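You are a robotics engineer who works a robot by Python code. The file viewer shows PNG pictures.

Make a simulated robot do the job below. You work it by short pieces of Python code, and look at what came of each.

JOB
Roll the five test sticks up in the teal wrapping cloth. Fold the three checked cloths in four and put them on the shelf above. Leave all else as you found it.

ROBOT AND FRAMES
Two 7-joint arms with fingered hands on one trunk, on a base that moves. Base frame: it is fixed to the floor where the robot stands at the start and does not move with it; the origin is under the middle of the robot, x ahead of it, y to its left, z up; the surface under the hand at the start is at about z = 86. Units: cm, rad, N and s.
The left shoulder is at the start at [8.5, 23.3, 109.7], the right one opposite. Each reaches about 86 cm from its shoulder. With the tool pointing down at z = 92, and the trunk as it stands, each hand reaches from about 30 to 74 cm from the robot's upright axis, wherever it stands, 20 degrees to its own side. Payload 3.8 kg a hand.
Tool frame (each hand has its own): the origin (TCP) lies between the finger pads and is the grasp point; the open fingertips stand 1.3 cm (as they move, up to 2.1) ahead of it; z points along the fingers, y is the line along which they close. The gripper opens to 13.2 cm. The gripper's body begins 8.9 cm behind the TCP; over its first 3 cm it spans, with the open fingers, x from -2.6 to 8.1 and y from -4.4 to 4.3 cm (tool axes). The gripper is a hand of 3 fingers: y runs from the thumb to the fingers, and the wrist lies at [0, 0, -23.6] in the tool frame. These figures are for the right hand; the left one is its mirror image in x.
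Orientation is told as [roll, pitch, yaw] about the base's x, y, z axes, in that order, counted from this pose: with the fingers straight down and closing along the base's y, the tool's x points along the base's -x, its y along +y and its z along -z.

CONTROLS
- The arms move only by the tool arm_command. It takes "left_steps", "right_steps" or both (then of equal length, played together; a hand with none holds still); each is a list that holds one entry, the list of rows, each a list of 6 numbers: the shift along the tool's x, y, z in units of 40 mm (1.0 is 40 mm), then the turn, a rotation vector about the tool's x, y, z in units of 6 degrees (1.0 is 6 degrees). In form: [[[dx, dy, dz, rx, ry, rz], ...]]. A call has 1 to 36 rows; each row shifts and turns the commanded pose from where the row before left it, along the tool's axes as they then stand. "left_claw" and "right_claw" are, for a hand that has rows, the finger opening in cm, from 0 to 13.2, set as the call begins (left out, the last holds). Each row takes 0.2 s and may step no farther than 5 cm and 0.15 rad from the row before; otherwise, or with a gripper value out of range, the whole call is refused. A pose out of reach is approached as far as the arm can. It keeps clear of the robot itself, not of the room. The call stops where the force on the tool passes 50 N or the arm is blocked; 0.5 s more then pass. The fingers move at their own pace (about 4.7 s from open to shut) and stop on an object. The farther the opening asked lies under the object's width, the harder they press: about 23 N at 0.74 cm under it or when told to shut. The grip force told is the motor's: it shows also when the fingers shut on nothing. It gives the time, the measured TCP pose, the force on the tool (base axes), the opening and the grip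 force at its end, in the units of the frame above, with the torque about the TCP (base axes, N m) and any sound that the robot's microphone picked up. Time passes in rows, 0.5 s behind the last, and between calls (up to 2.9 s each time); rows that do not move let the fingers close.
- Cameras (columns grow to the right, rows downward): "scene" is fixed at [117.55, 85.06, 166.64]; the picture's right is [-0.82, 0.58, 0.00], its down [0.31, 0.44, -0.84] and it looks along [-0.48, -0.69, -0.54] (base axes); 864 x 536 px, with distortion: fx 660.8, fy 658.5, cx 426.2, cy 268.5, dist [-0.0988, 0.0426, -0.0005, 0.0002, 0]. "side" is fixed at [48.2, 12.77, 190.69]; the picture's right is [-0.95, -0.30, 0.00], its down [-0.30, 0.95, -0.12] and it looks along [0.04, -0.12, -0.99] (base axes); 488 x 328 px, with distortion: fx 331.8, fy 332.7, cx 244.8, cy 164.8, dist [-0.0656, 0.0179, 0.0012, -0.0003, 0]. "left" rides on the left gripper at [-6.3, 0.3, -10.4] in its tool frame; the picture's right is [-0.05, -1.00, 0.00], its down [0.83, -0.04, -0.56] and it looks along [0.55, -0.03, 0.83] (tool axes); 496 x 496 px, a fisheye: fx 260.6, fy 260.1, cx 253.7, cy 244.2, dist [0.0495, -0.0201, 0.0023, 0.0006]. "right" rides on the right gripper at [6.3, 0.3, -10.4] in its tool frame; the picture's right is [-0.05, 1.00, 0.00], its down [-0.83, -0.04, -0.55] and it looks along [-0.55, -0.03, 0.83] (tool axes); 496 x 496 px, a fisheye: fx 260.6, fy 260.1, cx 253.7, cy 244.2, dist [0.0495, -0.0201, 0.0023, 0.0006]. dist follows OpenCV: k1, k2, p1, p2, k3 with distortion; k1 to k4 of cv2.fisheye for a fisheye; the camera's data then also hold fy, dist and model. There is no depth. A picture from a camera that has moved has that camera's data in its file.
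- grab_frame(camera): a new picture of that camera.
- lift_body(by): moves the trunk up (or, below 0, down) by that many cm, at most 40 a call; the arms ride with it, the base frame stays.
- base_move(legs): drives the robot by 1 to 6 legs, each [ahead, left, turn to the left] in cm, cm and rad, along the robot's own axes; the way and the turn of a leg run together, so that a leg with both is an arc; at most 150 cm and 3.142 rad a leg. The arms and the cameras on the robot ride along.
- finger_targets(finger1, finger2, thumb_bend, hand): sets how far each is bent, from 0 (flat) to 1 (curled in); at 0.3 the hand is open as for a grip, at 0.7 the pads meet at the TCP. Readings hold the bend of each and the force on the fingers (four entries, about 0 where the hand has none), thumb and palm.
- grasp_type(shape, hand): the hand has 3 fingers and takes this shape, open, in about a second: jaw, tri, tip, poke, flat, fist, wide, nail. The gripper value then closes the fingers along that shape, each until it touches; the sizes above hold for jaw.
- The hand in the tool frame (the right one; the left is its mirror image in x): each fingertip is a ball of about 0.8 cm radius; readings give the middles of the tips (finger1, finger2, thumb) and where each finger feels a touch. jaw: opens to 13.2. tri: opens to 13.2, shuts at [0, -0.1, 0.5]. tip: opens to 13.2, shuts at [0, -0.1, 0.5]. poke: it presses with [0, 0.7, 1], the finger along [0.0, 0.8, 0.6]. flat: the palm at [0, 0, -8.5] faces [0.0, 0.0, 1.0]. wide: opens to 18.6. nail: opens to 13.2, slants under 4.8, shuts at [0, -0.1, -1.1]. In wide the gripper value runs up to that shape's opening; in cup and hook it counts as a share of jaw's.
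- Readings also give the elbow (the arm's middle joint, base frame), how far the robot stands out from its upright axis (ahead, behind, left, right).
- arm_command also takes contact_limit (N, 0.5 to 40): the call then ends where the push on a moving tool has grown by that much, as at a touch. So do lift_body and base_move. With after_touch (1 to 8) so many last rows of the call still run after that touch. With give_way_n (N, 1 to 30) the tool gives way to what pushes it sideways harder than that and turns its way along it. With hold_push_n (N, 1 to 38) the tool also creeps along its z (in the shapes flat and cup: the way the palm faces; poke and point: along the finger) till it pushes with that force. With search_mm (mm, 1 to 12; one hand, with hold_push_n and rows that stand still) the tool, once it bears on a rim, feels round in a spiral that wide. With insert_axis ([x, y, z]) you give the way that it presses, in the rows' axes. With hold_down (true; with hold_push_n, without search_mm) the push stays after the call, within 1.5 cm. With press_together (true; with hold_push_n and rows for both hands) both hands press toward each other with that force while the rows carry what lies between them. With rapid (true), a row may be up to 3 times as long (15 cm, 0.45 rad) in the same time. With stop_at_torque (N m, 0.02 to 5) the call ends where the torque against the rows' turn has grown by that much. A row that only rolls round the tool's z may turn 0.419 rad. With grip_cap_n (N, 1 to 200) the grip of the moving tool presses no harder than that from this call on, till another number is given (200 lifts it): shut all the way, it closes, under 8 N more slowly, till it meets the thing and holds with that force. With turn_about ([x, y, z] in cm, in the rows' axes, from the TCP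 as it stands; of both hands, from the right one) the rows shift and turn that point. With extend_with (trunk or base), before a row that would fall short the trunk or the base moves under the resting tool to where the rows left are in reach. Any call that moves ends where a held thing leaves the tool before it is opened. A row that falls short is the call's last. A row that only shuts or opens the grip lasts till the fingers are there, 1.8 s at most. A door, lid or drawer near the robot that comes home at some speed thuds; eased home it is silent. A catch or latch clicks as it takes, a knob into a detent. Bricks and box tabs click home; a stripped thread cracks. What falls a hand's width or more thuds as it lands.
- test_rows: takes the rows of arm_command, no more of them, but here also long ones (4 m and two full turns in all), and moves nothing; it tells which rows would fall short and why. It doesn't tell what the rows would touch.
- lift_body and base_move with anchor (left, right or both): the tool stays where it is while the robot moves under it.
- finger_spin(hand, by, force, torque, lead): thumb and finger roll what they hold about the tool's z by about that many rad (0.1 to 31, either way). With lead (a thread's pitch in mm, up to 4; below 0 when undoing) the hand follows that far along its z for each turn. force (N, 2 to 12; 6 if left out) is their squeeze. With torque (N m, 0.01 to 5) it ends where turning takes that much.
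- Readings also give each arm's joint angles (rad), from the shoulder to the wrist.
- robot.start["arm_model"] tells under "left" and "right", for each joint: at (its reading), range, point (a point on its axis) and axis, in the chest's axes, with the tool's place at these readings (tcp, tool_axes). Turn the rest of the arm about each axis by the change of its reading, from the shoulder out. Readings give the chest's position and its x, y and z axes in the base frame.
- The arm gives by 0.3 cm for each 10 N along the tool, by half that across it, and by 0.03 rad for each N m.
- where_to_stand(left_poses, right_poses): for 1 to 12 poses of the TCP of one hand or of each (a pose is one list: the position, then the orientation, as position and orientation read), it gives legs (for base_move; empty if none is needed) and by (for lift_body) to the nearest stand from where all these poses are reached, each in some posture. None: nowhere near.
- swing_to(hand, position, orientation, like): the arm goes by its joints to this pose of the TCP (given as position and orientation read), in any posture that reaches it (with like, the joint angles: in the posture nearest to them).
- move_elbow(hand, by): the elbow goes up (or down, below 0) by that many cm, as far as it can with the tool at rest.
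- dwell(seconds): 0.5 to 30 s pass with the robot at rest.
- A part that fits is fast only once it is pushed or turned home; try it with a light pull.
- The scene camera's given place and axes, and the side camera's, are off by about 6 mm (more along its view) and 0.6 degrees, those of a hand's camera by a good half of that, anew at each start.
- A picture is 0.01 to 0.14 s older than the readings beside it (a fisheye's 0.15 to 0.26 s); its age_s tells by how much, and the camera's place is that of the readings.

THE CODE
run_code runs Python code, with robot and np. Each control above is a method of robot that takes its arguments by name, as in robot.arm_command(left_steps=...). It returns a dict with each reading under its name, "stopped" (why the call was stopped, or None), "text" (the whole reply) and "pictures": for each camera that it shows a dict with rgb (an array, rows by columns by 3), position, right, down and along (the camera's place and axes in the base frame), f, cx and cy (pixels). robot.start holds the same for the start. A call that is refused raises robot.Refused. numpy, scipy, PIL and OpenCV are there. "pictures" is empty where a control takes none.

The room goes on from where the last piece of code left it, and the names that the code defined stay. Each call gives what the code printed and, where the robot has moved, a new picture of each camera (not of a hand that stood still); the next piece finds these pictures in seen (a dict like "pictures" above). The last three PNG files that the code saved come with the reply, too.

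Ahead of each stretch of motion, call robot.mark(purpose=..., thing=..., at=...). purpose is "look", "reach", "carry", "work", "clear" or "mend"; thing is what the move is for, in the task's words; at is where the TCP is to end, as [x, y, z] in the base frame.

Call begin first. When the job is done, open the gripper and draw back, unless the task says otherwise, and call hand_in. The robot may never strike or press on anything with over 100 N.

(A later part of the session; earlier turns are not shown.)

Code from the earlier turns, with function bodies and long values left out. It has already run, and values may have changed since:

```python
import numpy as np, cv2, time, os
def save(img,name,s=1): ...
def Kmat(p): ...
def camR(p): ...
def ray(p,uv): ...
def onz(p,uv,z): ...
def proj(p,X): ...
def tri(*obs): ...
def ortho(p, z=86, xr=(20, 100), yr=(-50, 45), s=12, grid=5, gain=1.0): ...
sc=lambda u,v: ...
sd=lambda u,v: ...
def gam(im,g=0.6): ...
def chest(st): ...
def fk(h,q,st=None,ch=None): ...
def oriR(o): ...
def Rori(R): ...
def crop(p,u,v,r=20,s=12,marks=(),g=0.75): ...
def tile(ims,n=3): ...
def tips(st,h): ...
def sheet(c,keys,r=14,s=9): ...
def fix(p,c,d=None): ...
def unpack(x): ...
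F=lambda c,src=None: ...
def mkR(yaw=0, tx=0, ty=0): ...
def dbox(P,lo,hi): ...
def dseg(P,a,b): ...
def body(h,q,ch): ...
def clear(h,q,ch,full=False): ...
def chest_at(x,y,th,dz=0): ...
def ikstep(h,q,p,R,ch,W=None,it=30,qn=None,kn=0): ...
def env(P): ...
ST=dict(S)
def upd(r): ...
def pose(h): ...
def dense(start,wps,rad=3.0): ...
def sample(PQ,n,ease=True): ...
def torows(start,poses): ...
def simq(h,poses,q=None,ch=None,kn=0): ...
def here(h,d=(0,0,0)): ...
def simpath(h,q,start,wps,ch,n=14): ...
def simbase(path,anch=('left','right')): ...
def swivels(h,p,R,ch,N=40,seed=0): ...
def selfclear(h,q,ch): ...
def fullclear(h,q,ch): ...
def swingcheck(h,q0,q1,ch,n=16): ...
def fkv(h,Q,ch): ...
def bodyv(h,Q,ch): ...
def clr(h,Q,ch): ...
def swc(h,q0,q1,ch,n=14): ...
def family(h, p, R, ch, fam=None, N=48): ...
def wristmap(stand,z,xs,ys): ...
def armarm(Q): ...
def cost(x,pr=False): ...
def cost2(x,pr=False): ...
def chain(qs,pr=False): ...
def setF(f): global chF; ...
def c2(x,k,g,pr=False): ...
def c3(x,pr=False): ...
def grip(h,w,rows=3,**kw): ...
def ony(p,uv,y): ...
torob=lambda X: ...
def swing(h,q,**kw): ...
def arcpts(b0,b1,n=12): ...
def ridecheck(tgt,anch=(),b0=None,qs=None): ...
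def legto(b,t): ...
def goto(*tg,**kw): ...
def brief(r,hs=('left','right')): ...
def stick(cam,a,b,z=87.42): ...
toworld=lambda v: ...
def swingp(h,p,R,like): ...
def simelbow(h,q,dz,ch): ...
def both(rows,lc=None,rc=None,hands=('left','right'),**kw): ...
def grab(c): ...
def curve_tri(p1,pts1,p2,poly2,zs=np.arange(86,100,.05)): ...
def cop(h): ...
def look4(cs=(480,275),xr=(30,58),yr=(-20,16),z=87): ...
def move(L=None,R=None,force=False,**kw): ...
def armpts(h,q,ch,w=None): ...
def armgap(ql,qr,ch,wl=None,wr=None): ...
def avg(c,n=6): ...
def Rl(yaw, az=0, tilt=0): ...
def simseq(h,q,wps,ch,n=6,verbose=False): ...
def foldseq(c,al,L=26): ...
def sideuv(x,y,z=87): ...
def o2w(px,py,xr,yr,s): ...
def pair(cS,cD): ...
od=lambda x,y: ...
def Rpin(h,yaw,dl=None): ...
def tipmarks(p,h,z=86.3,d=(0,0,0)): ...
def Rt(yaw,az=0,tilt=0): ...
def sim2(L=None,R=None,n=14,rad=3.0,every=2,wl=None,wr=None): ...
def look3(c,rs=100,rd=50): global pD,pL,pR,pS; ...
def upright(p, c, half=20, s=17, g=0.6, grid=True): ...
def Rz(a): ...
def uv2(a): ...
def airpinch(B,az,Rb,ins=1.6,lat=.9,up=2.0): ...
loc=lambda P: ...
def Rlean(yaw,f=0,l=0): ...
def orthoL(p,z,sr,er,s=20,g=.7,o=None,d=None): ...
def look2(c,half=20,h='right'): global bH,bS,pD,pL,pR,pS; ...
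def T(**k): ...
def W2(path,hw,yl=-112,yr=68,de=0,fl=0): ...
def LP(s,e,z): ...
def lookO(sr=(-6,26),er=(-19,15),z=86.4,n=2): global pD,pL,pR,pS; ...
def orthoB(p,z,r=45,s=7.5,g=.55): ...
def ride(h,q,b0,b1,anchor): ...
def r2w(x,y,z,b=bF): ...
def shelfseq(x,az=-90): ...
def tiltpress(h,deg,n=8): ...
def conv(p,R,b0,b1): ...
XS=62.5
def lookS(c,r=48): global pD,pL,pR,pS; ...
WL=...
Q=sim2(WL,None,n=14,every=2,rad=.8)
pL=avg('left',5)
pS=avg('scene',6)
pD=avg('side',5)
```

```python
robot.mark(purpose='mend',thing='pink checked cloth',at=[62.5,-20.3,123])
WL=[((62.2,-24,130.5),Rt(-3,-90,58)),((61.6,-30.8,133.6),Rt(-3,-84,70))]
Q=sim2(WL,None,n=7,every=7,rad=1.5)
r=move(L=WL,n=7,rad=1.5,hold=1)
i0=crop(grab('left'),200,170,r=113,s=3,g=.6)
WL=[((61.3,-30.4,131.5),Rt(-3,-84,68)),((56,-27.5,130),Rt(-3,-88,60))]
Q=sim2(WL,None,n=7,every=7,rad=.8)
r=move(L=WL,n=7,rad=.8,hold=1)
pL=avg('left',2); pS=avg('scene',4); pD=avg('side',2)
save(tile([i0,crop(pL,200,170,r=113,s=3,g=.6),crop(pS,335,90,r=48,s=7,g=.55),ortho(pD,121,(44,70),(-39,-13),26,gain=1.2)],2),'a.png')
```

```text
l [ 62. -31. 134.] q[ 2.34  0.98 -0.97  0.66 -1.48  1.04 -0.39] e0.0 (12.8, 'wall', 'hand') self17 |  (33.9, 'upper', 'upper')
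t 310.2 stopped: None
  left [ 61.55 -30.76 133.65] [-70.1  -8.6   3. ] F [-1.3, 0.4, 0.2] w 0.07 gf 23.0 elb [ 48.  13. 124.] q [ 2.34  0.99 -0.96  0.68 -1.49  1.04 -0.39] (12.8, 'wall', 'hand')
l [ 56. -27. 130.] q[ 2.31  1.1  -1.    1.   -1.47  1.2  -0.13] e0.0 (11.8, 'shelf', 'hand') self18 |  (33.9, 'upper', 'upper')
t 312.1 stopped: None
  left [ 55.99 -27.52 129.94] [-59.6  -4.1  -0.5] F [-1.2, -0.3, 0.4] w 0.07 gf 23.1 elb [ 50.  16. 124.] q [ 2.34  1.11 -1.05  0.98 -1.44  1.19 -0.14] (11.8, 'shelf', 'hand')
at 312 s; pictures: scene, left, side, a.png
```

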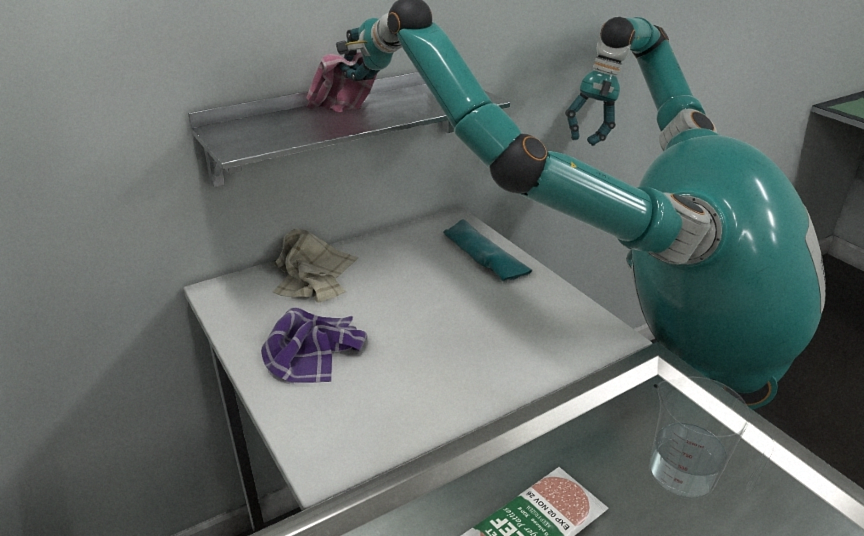

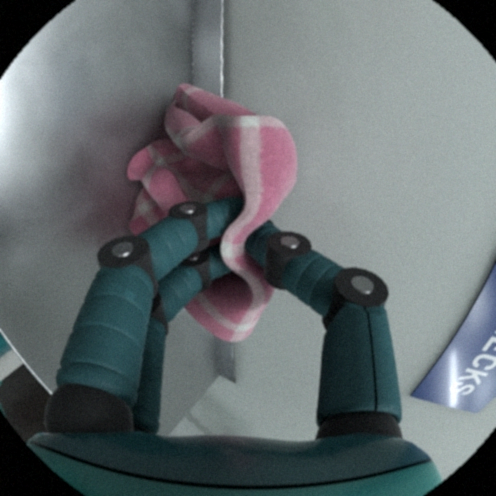

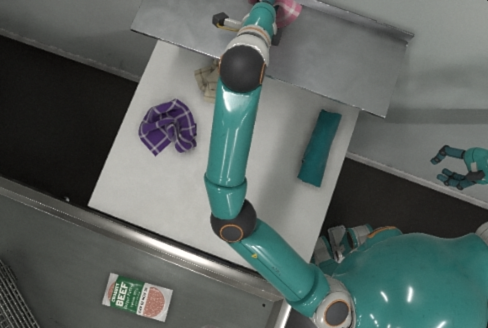

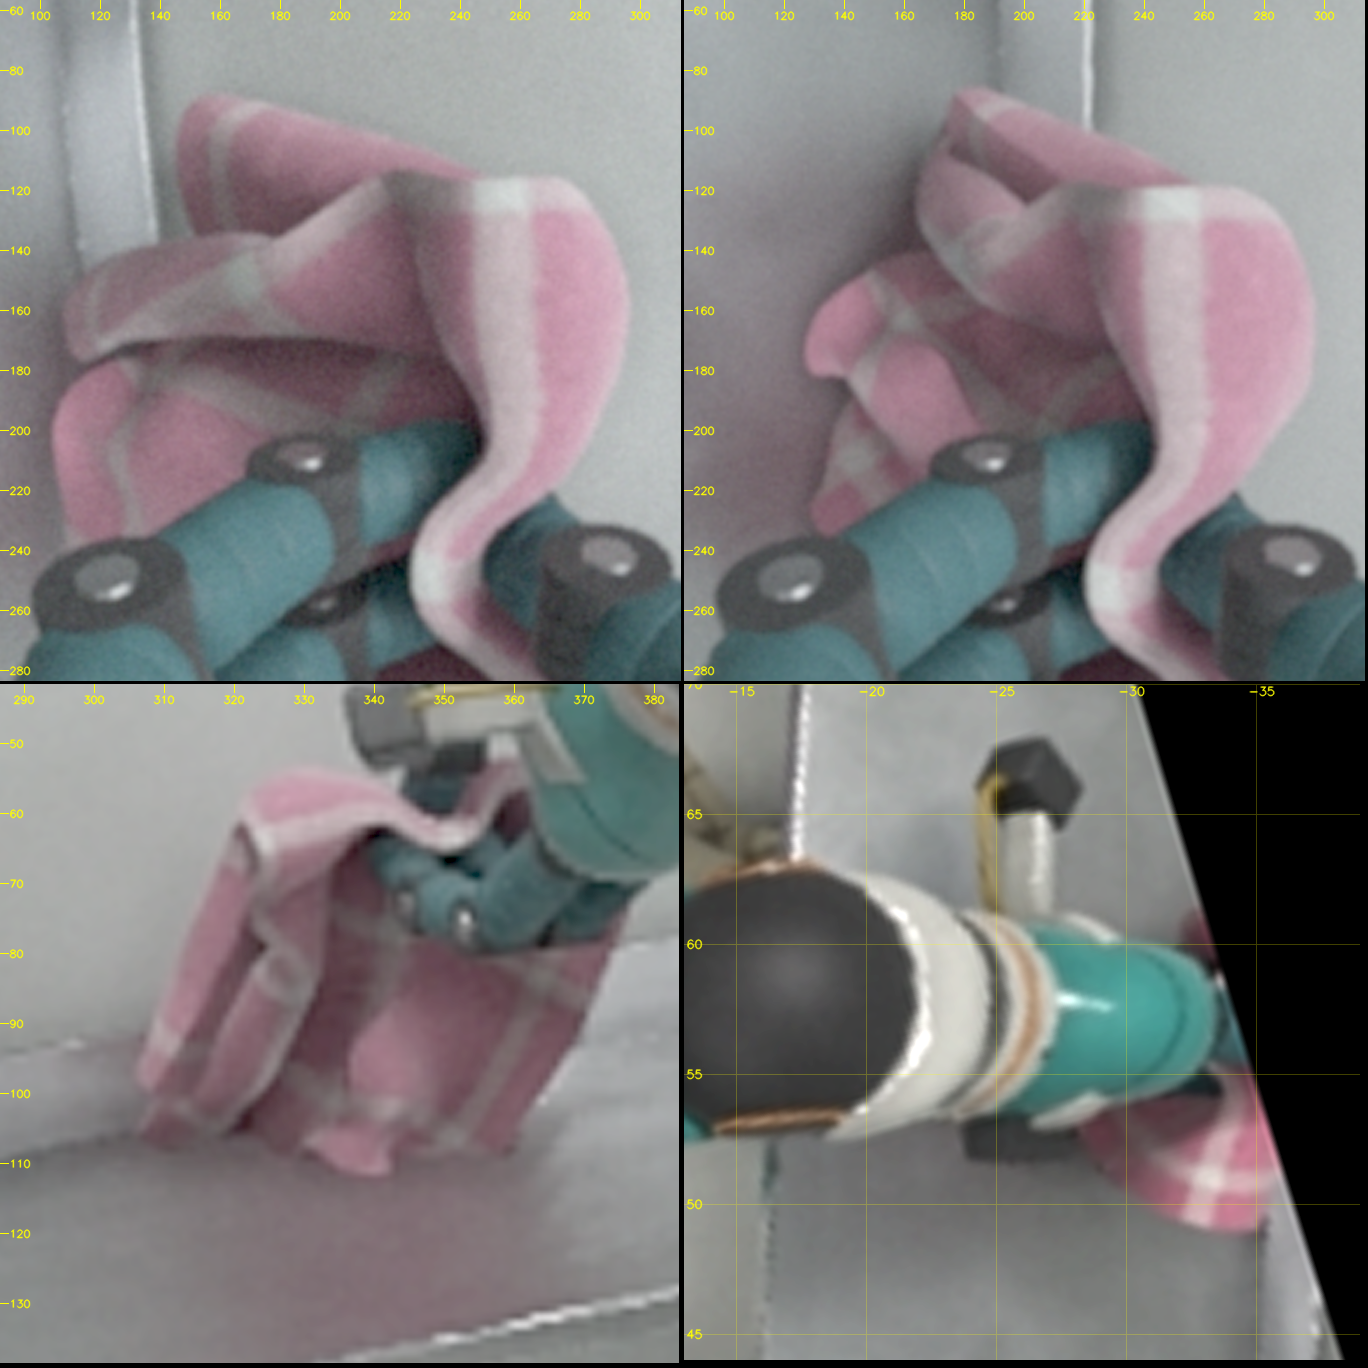

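```python
WL=[((56,-22.6,129.6),Rt(-3,-91,56)),((56.8,-20.2,127),Rt(-3,-93,54))]
r=move(L=WL,n=6,rad=.8,hold=1)
pL=avg('left',2); pS=avg('scene',4); pD=avg('side',2)
save(tile([crop(pL,250,170,r=113,s=3,g=.6),crop(pS,345,105,r=48,s=7,g=.55),ortho(pD,121,(44,70),(-39,-13),26,gain=1.2),ortho(pL,120.2,(44,70),(-39,-13),26,gain=1.7)],2),'a.png')
```

```text
t 313.8 stopped: None
  left [ 56.85 -20.13 127.03] [-54.2  -0.2  -3.2] F [-1.4, -0.5, 0.8] w 0.07 gf 22.7 elb [ 53.  22. 122.] q [ 2.26  1.3  -1.    1.18 -1.31  1.31 -0.12] (11.4, 'shelf', 'hand')
at 314 s; pictures: scene, left, side, a.png
```

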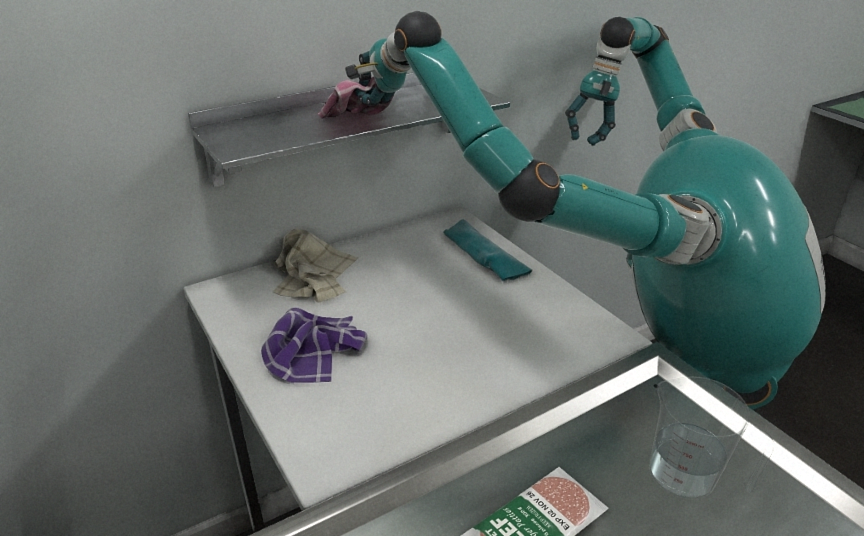

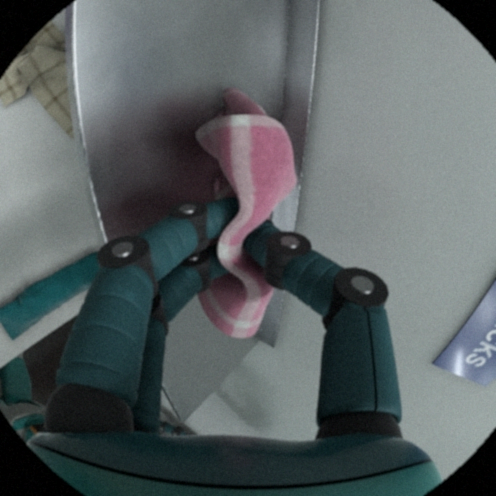

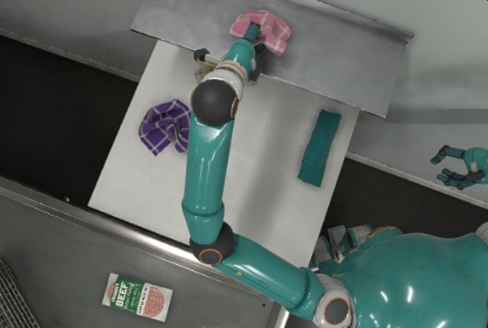

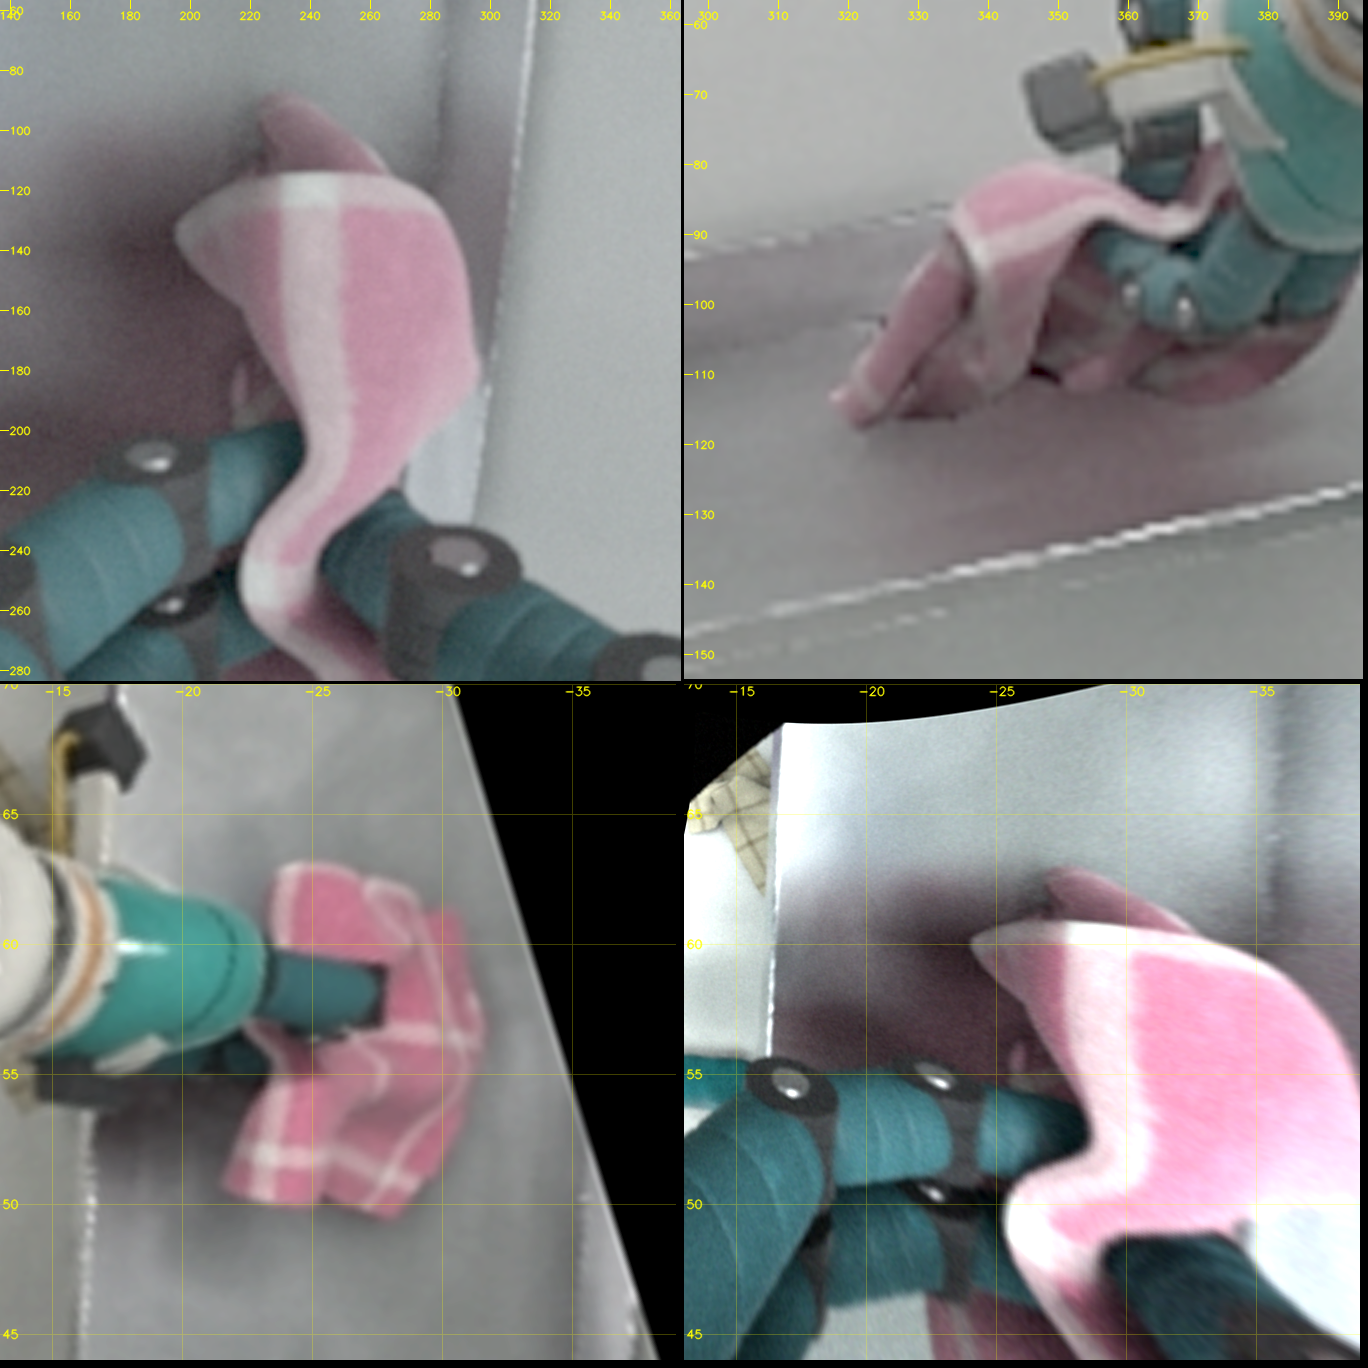

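```python
WL=[((57.6,-18.2,124.8),Rt(-3,-93,58)),((58.6,-17.5,122.4),Rt(-3,-93,60))]
r=move(L=WL,n=4,rad=.8,hold=1)
pL=avg('left',2); pS=avg('scene',4); pD=avg('side',2)
save(tile([crop(pL,270,170,r=113,s=3,g=.6),crop(pS,345,115,r=42,s=8,g=.55),ortho(pD,121,(44,70),(-39,-13),26,gain=1.2),ortho(pL,120.2,(44,70),(-39,-13),26,gain=1.7)],2),'a.png')
```

```text
t 315.2 stopped: None
  left [ 58.6  -17.55 122.34] [-60.    0.2  -3. ] F [-0.8, 0.5, 0.7] w 0.07 gf 23.0 elb [ 55.  28. 118.] q [ 2.04  1.5  -0.94  1.43 -1.23  1.07 -0.13] (8.9, 'shelf', 'hand')
at 315 s; pictures: scene, left, side, a.png
```

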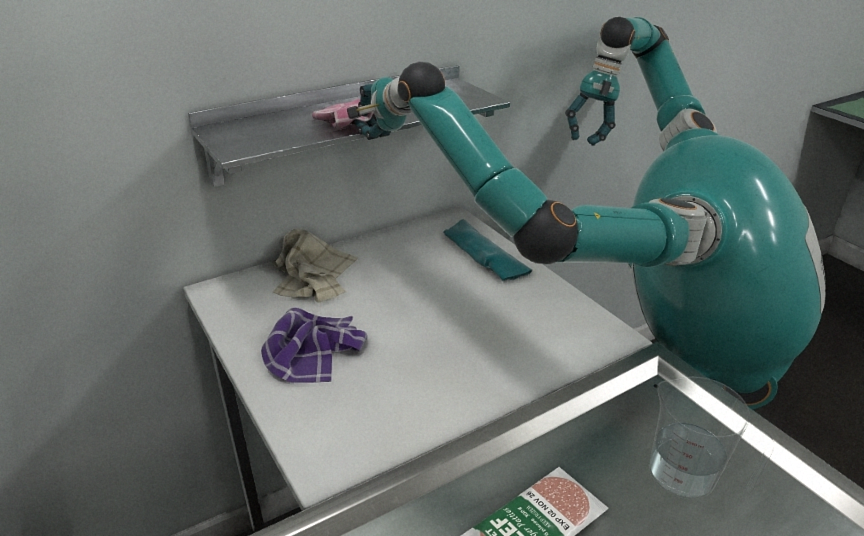

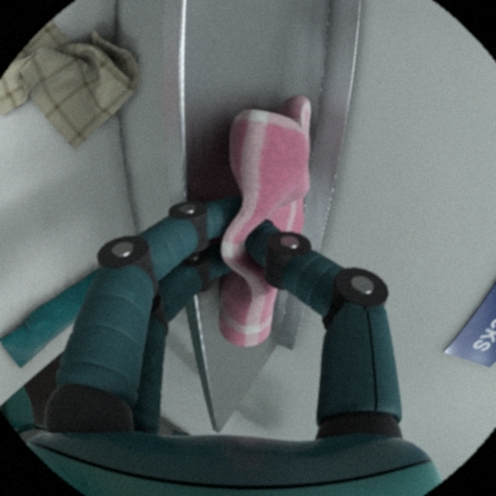

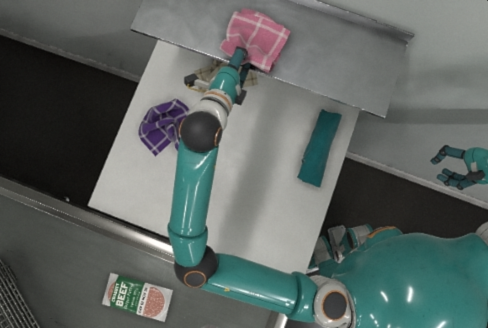

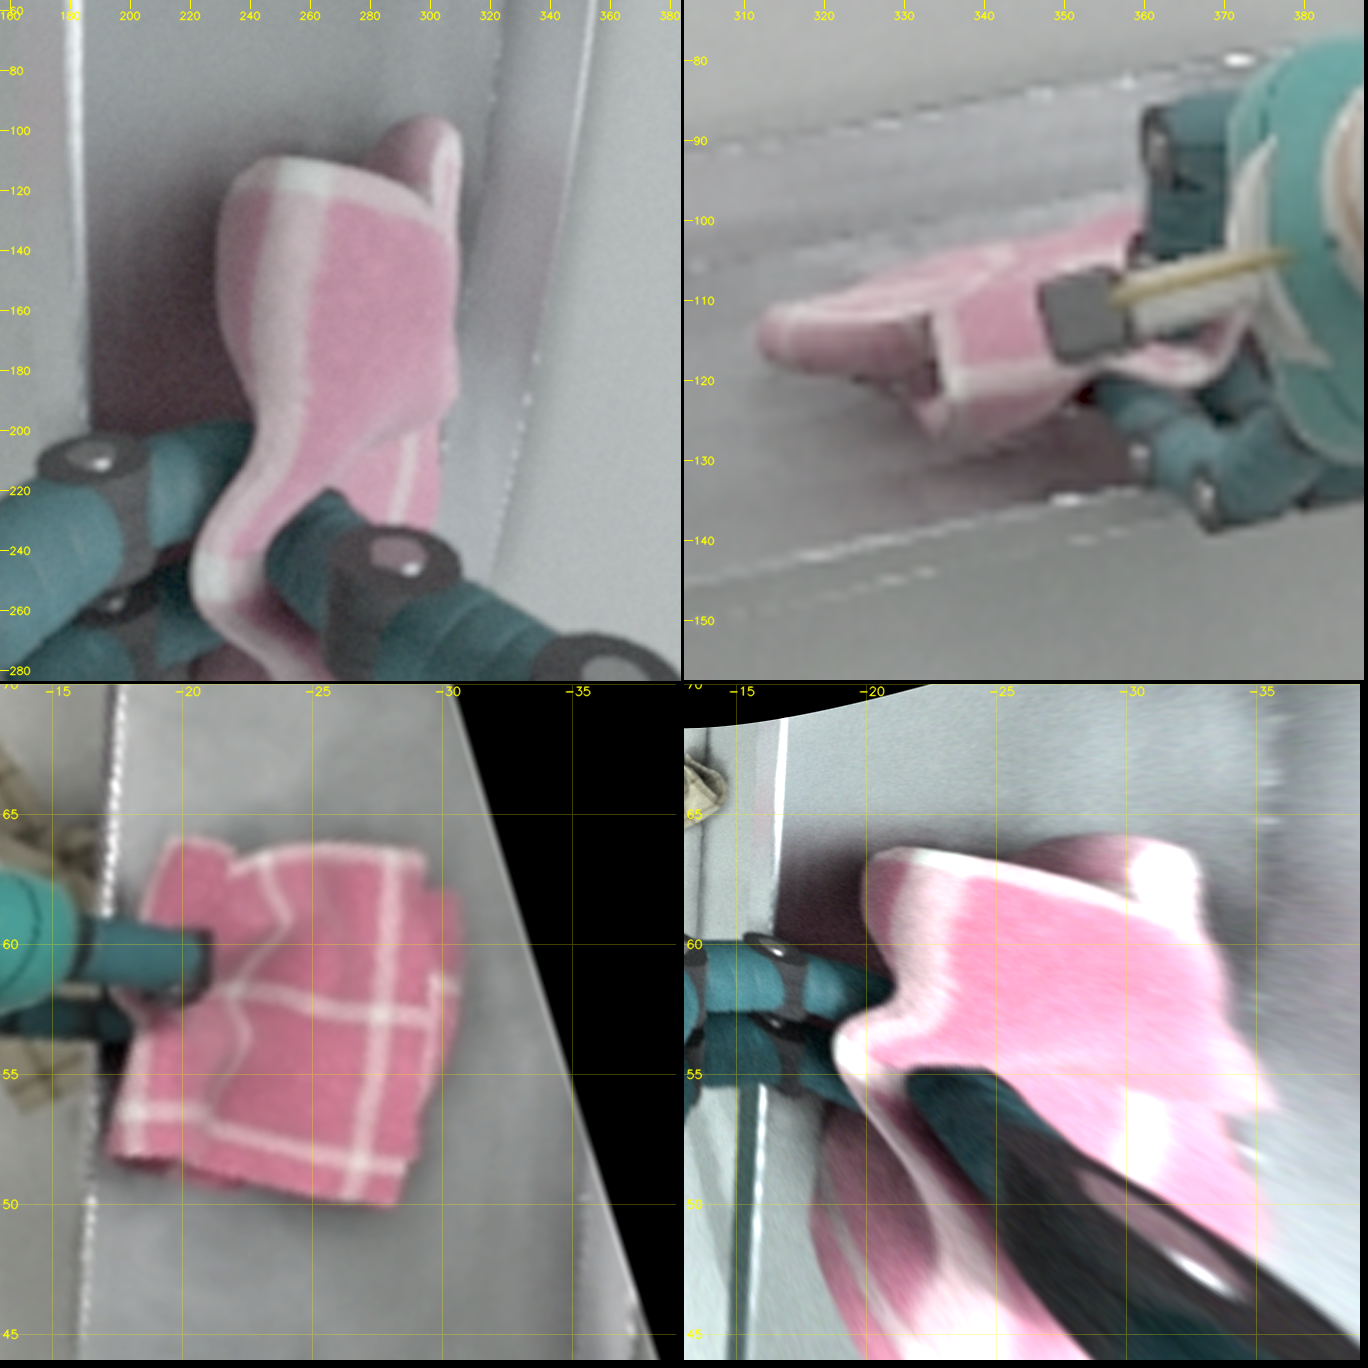

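```python
robot.mark(purpose='carry',thing='pink checked cloth',at=[64,-20.5,123])
c_old=np.array(ST['chest position']); 
r=upd(robot.lift_body(by=9.5)); brief(r); print(ST['chest position'],ST['chest axes'],ST['trunk travel left (down, up)'],ST['robot x, y, heading'])
```

```text
t 317.0 stopped: None
  left [ 58.7  -17.82 131.32] [-59.4   0.4  -2.9] F [-0.7, -0.7, 0.0] w 0.07 gf 23.1 elb [ 52.  26. 127.] q [ 1.64  1.2  -0.74  1.17 -1.37  1.16 -0.24] (15.9, 'shelf', 'hand')
  right [  4.14 -11.46 118.33] [-12.6  -9.5  57.4] F [-0.1, -0.7, 0.0] w 2.4 gf 0.1 elb [-28. -22. 130.] q [ 1.72  1.33 -0.74  2.22 -1.03  1.65  1.03] (4.8, 'wall', 'upper')
[-1.18, 23.69, 118.05] [[0.5442, -0.8266, -0.1435], [0.8352, 0.5499, 0.0], [0.0789, -0.1198, 0.9897]] [-47.7, 0.5] [-0.38, 22.44, -0.992]
at 317 s; pictures: scene, right, left, side
```

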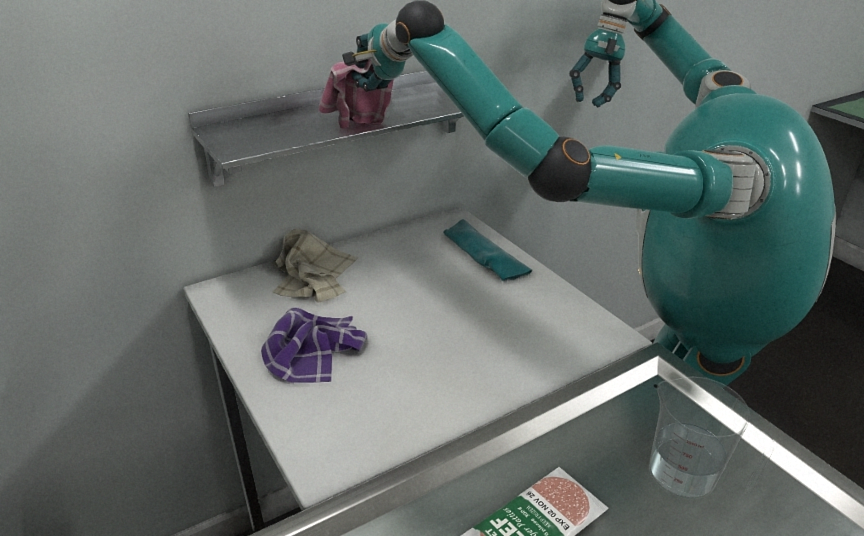

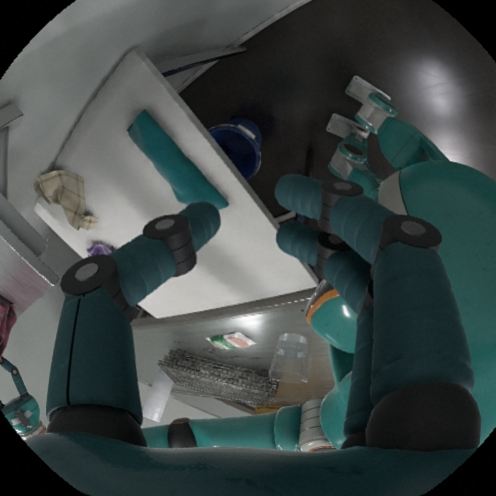

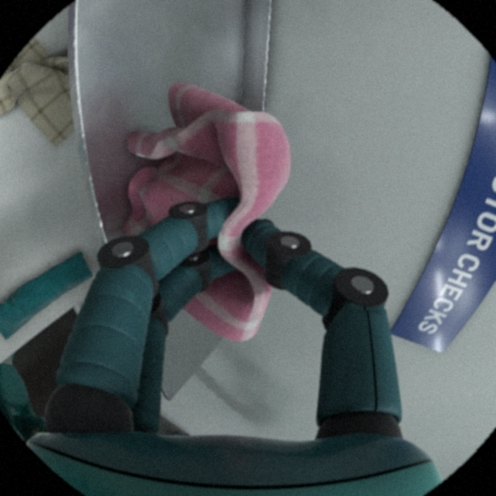

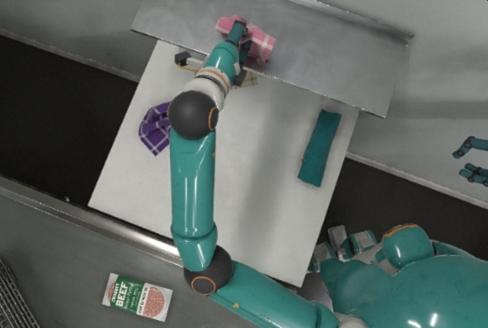

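```python
ch=chest(ST); print(fk('left',ST['left_joint angles'],ST)[2][1], fk('right',ST['right_joint angles'],ST)[2][1])
for x in(60,63,66):
    for tl,az in[(60,-90),(70,-85),(75,-78),(80,-75)]:
        o=simseq('left',ST['left_joint angles'],[((x,-30.5,133),Rt(-3,az,tl))],ch); print(x,tl,az,o[0][:3],o[0][3].round(2))
pL=avg('left',2); pS=avg('scene',4); pD=avg('side',2)
save(tile([crop(pL,200,170,r=113,s=3,g=.6),crop(pS,358,98,r=48,s=7,g=.55)],2),'a.png')
```

```text
[ 20.935  33.111 119.522] [-18.522   7.122 119.697]
60 60 -90 ((12.7, 'wall', 'hand'), 1.1, np.float64(0.18)) [ 2.06  0.7  -1.57  0.21 -0.71  1.06 -0.72]
60 70 -85 ((12.9, 'shelf', 'hand'), 0.0, np.float64(0.74)) [ 1.76  0.87 -0.81  0.78 -1.55  0.88 -0.39]
60 75 -78 ((11.9, 'shelf', 'hand'), 0.0, np.float64(0.96)) [ 1.7   0.94 -0.88  1.01 -1.78  0.73 -0.16]
60 80 -75 ((10.9, 'shelf', 'hand'), 0.0, np.float64(0.89)) [ 1.66  0.97 -0.9   1.13 -1.97  0.63  0.01]
63 60 -90 ((13.7, 'shelf', 'hand'), 3.3, np.float64(0.16)) [ 2.04  0.71 -1.62  0.19 -0.64  1.04 -0.77]
63 70 -85 ((12.9, 'shelf', 'hand'), 0.0, np.float64(0.47)) [ 1.82  0.79 -0.77  0.51 -1.48  0.92 -0.62]
63 75 -78 ((11.9, 'shelf', 'hand'), 0.0, np.float64(0.81)) [ 1.72  0.9  -0.84  0.85 -1.68  0.73 -0.35]
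63 80 -75 ((10.9, 'shelf', 'hand'), 0.0, np.float64(0.95)) [ 1.67  0.94 -0.87  0.99 -1.84  0.61 -0.19]
66 60 -90 ((13.1, 'shelf', 'hand'), 5.5, np.float64(0.16)) [ 2.02  0.74 -1.62  0.19 -0.62  1.02 -0.8 ]
66 70 -85 ((11.4, 'shelf', 'hand'), 2.6, np.float64(0.45)) [ 1.88  0.85 -1.18  0.48 -1.03  0.83 -0.73]
66 75 -78 ((11.9, 'shelf', 'hand'), 0.0, np.float64(0.58)) [ 1.76  0.83 -0.78  0.62 -1.57  0.76 -0.59]
66 80 -75 ((10.9, 'shelf', 'hand'), 0.0, np.float64(0.77)) [ 1.68  0.89 -0.82  0.81 -1.7   0.62 -0.43]
at 318 s; pictures: a.png
```

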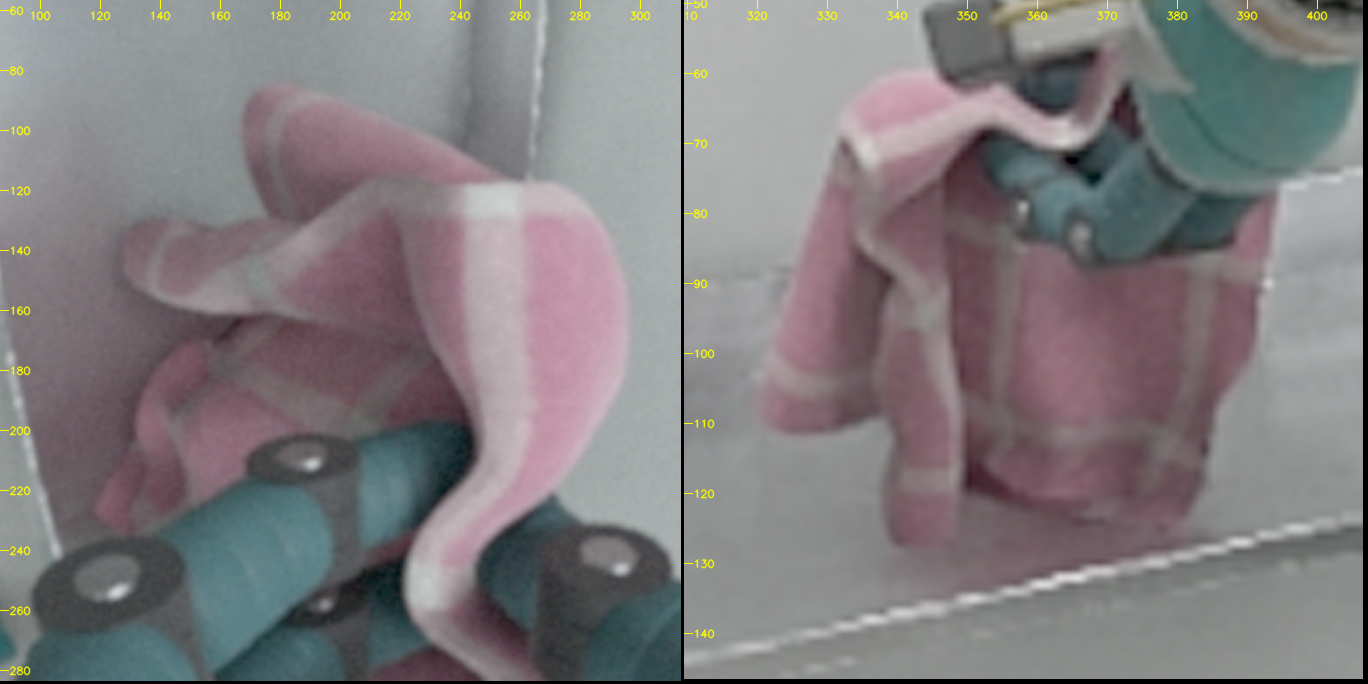

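```python
WL=[((60.5,-20,134.3),Rt(-3,-88,60)),((64.5,-30,134.3),Rt(-3,-74,72))]
Q=sim2(WL,None,n=7,every=7,rad=1.5)
r=move(L=WL,n=7,rad=1.5,hold=3)
pL=avg('left',2); pS=avg('scene',4); pD=avg('side',2)
save(tile([crop(pL,200,170,r=113,s=3,g=.6),crop(pS,300,75,r=48,s=7,g=.55)],2),'a.png')
print(pose('left')[1].round(2))
```

```text
l [ 64. -30. 134.] q[ 1.8   0.87 -0.88  0.74 -1.71  0.8  -0.39] e0.0 (13.4, 'wall', 'hand') self17 |  (34.5, 'upper', 'upper')
t 320.0 stopped: None
  left [ 64.35 -29.68 134.95] [-71.7 -18.5  10.2] F [-1.8, 0.2, 0.4] w 0.07 gf 23.1 elb [ 47.  16. 128.] q [ 1.8   0.88 -0.88  0.76 -1.72  0.8  -0.38] (13.7, 'wall', 'hand')
[[-0.93  0.24  0.27]
 [-0.17  0.36 -0.92]
 [-0.32 -0.9  -0.3 ]]
at 320 s; pictures: scene, left, side, a.png
```

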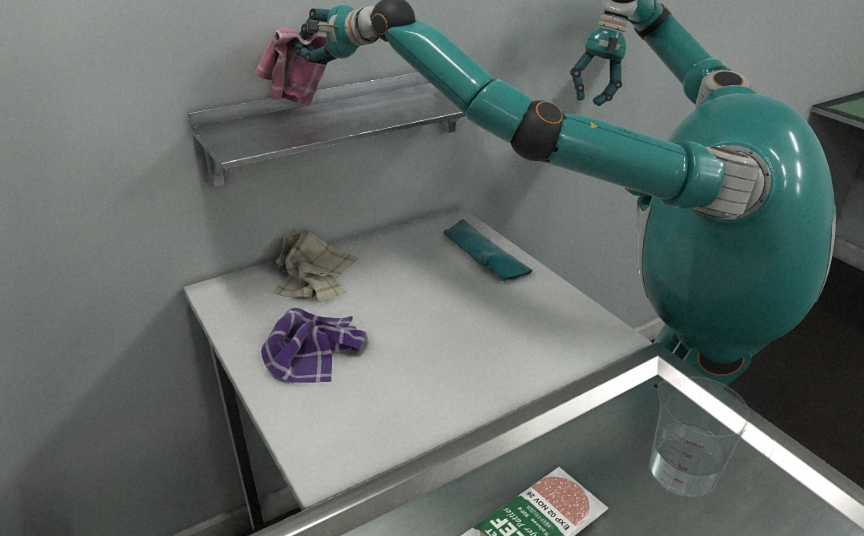

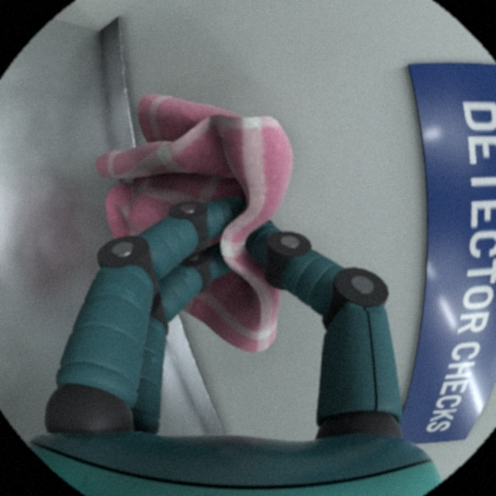

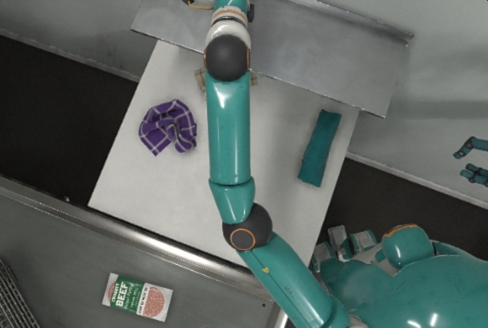

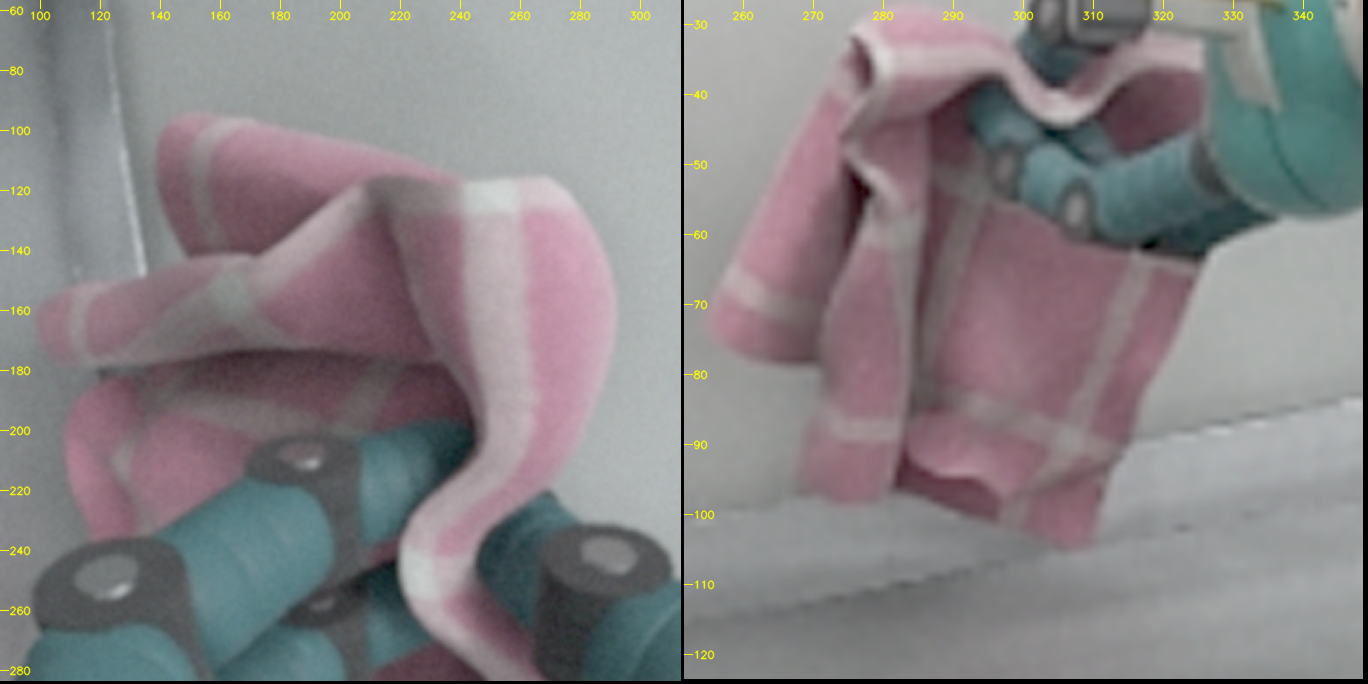

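```python
for nm,k in[('lead crease',dict(L=(101,165),S=(275,98))),('trail crease',dict(L=(145,98),S=(257,76))),('curl',dict(L=(110,200),S=(290,94))),('valley',dict(L=(133,183),S=(284,86))),('fold crease end',dict(L=(255,120),S=(279,35)))]:
    P,e=T(**k); print(nm,P.round(1),e)
d=ray(pS,(310,105))[0]; o=pS['position']
for y in(-31,-32,-33,-34): print((o+d*(y-o[1])/d[1]).round(1))
print(proj(pS,tips(ST,'left')), ST['chest position'])
```

```text
lead crease [ 70.  -30.9 125. ] [0.03, 0.03]
trail crease [ 72.9 -31.4 129.7] [0.08, 0.08]
curl [ 67.3 -30.4 125.4] [0.17, 0.17]
valley [ 67.9 -31.5 126.9] [0.22, 0.22]
fold crease end [ 69.  -28.3 137.2] [0.03, 0.03]
[ 62.8 -31.  122.1]
[ 62.4 -32.  121.8]
[ 61.9 -33.  121.4]
[ 61.4 -34.  121. ]
[[293.527  43.64 ]
 [304.297  45.559]
 [299.647  38.141]] [-1.21, 23.74, 118.04]
at 320 s; pictures: none, as the robot has not moved
```

```python
WL=[((64.3,-31.8,133.7),Rt(-3,-74,73)),((64.2,-30.4,132.1),Rt(-3,-74,72)),((63.8,-25.5,130.2),Rt(-3,-77,66)),((63.8,-21.7,126.6),Rt(-3,-84,58)),((64.3,-20.2,123),Rt(-3,-90,53))]
Q=sim2(WL,None,n=14,every=4,rad=.8)
assert min(s[0][3] for s in Q['left'])>.35
r=move(L=WL,n=14,rad=.8,hold=1)
pL=avg('left',2); pS=avg('scene',4); pD=avg('side',2)
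save(tile([crop(pL,270,170,r=113,s=3,g=.6),crop(pS,315,115,r=42,s=8,g=.55),ortho(pD,121,(51,77),(-39,-13),26,gain=1.2),ortho(pL,120.2,(51,77),(-39,-13),26,gain=1.4)],2),'a.png')
```

```text
l [ 64. -30. 132.] q[ 1.74  0.91 -0.89  0.84 -1.73  0.78 -0.33] e0.0 (11.5, 'shelf', 'hand') self17 |  (34.6, 'upper', 'upper')
l [ 64. -24. 129.] q[ 1.67  1.05 -0.86  1.01 -1.61  0.94 -0.31] e0.0 (10.7, 'shelf', 'hand') self19 |  (34.6, 'upper', 'upper')
l [ 64. -21. 125.] q[ 1.62  1.08 -0.82  0.96 -1.45  1.11 -0.41] e0.0 (9.1, 'shelf', 'hand') self19 |  (34.7, 'upper', 'upper')
l [ 64. -20. 123.] q[ 1.61  1.07 -0.81  0.92 -1.41  1.16 -0.45] e0.0 (8.2, 'shelf', 'hand') self19 |  (34.7, 'upper', 'upper')
t 324.2 stopped: None
  left [ 64.26 -20.26 123.01] [-52.9  -2.2  -2. ] F [-1.3, -0.1, 0.4] w 0.05 gf 23.2 elb [ 51.  22. 125.] q [ 1.61  1.07 -0.81  0.91 -1.41  1.16 -0.46] (8.1, 'shelf', 'hand')
at 324 s; pictures: scene, left, side, a.png
```

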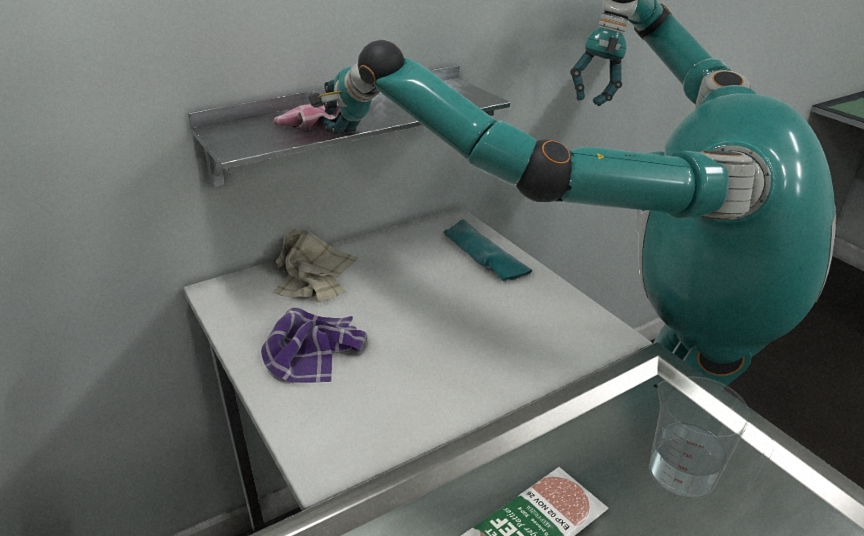

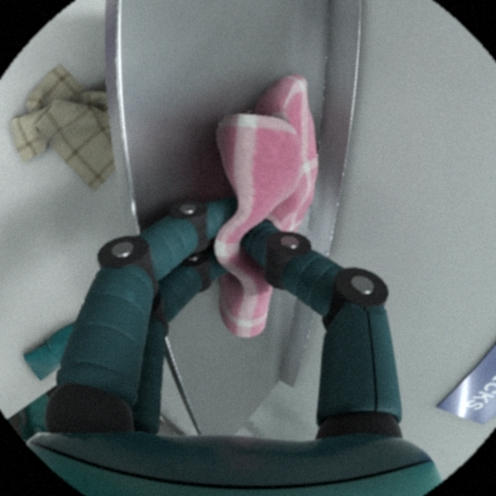

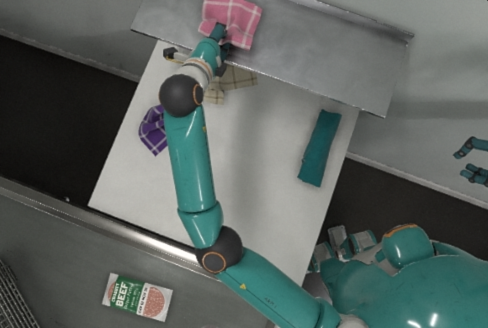

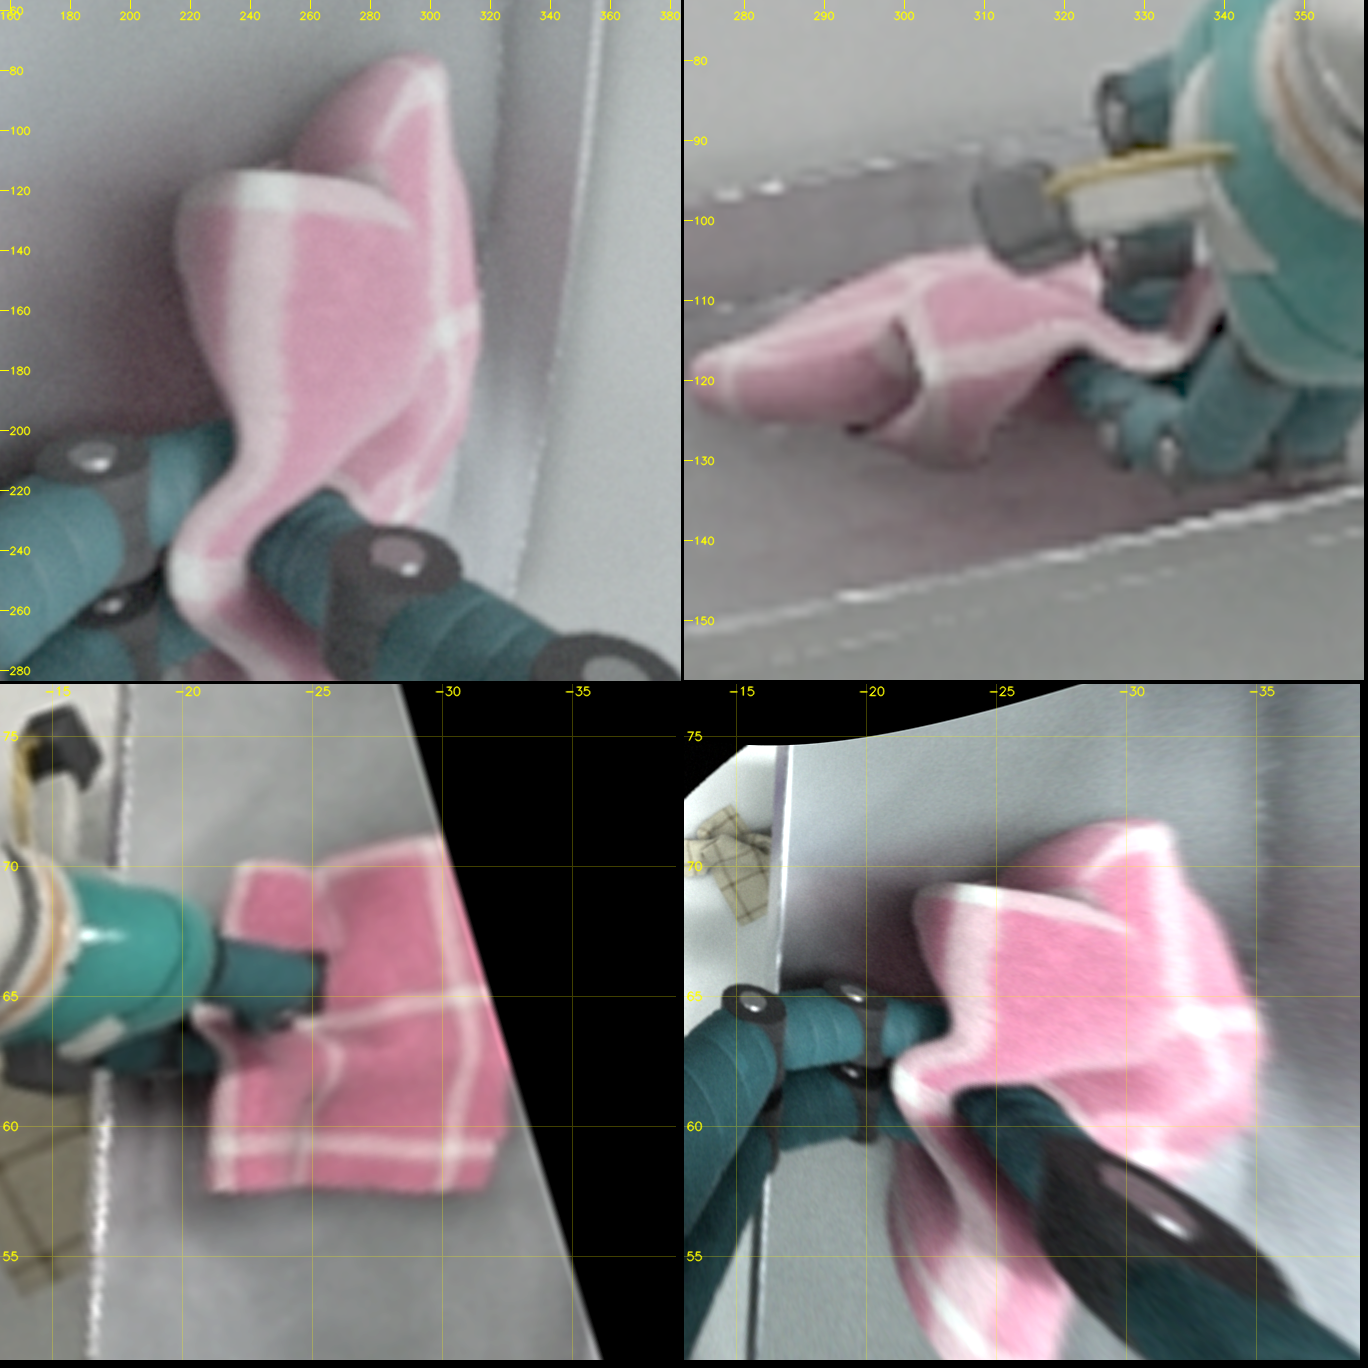

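```python
pL=avg('left',3); pR=avg('right',3); pS=avg('scene',4); pD=avg('side',4)
save(gam(pS['rgb'],.8),'b.png',1.5)
save(tile([gam(pL['rgb'],.7),gam(pD['rgb'],.8)],2),'c.png',1.4)
save(tile([ortho(p,120.3,(50,80),(-38,-10),22) for p in (pS,pD,pL)],3),'a.png')
print(pose('left'))
```

```text
(array([ 64.26, -20.26, 123.01]), array([[-0.999,  0.051, -0.005],
       [ 0.035,  0.602, -0.798],
       [-0.038, -0.797, -0.603]]))
at 324 s; pictures: b.png, c.png, a.png
```

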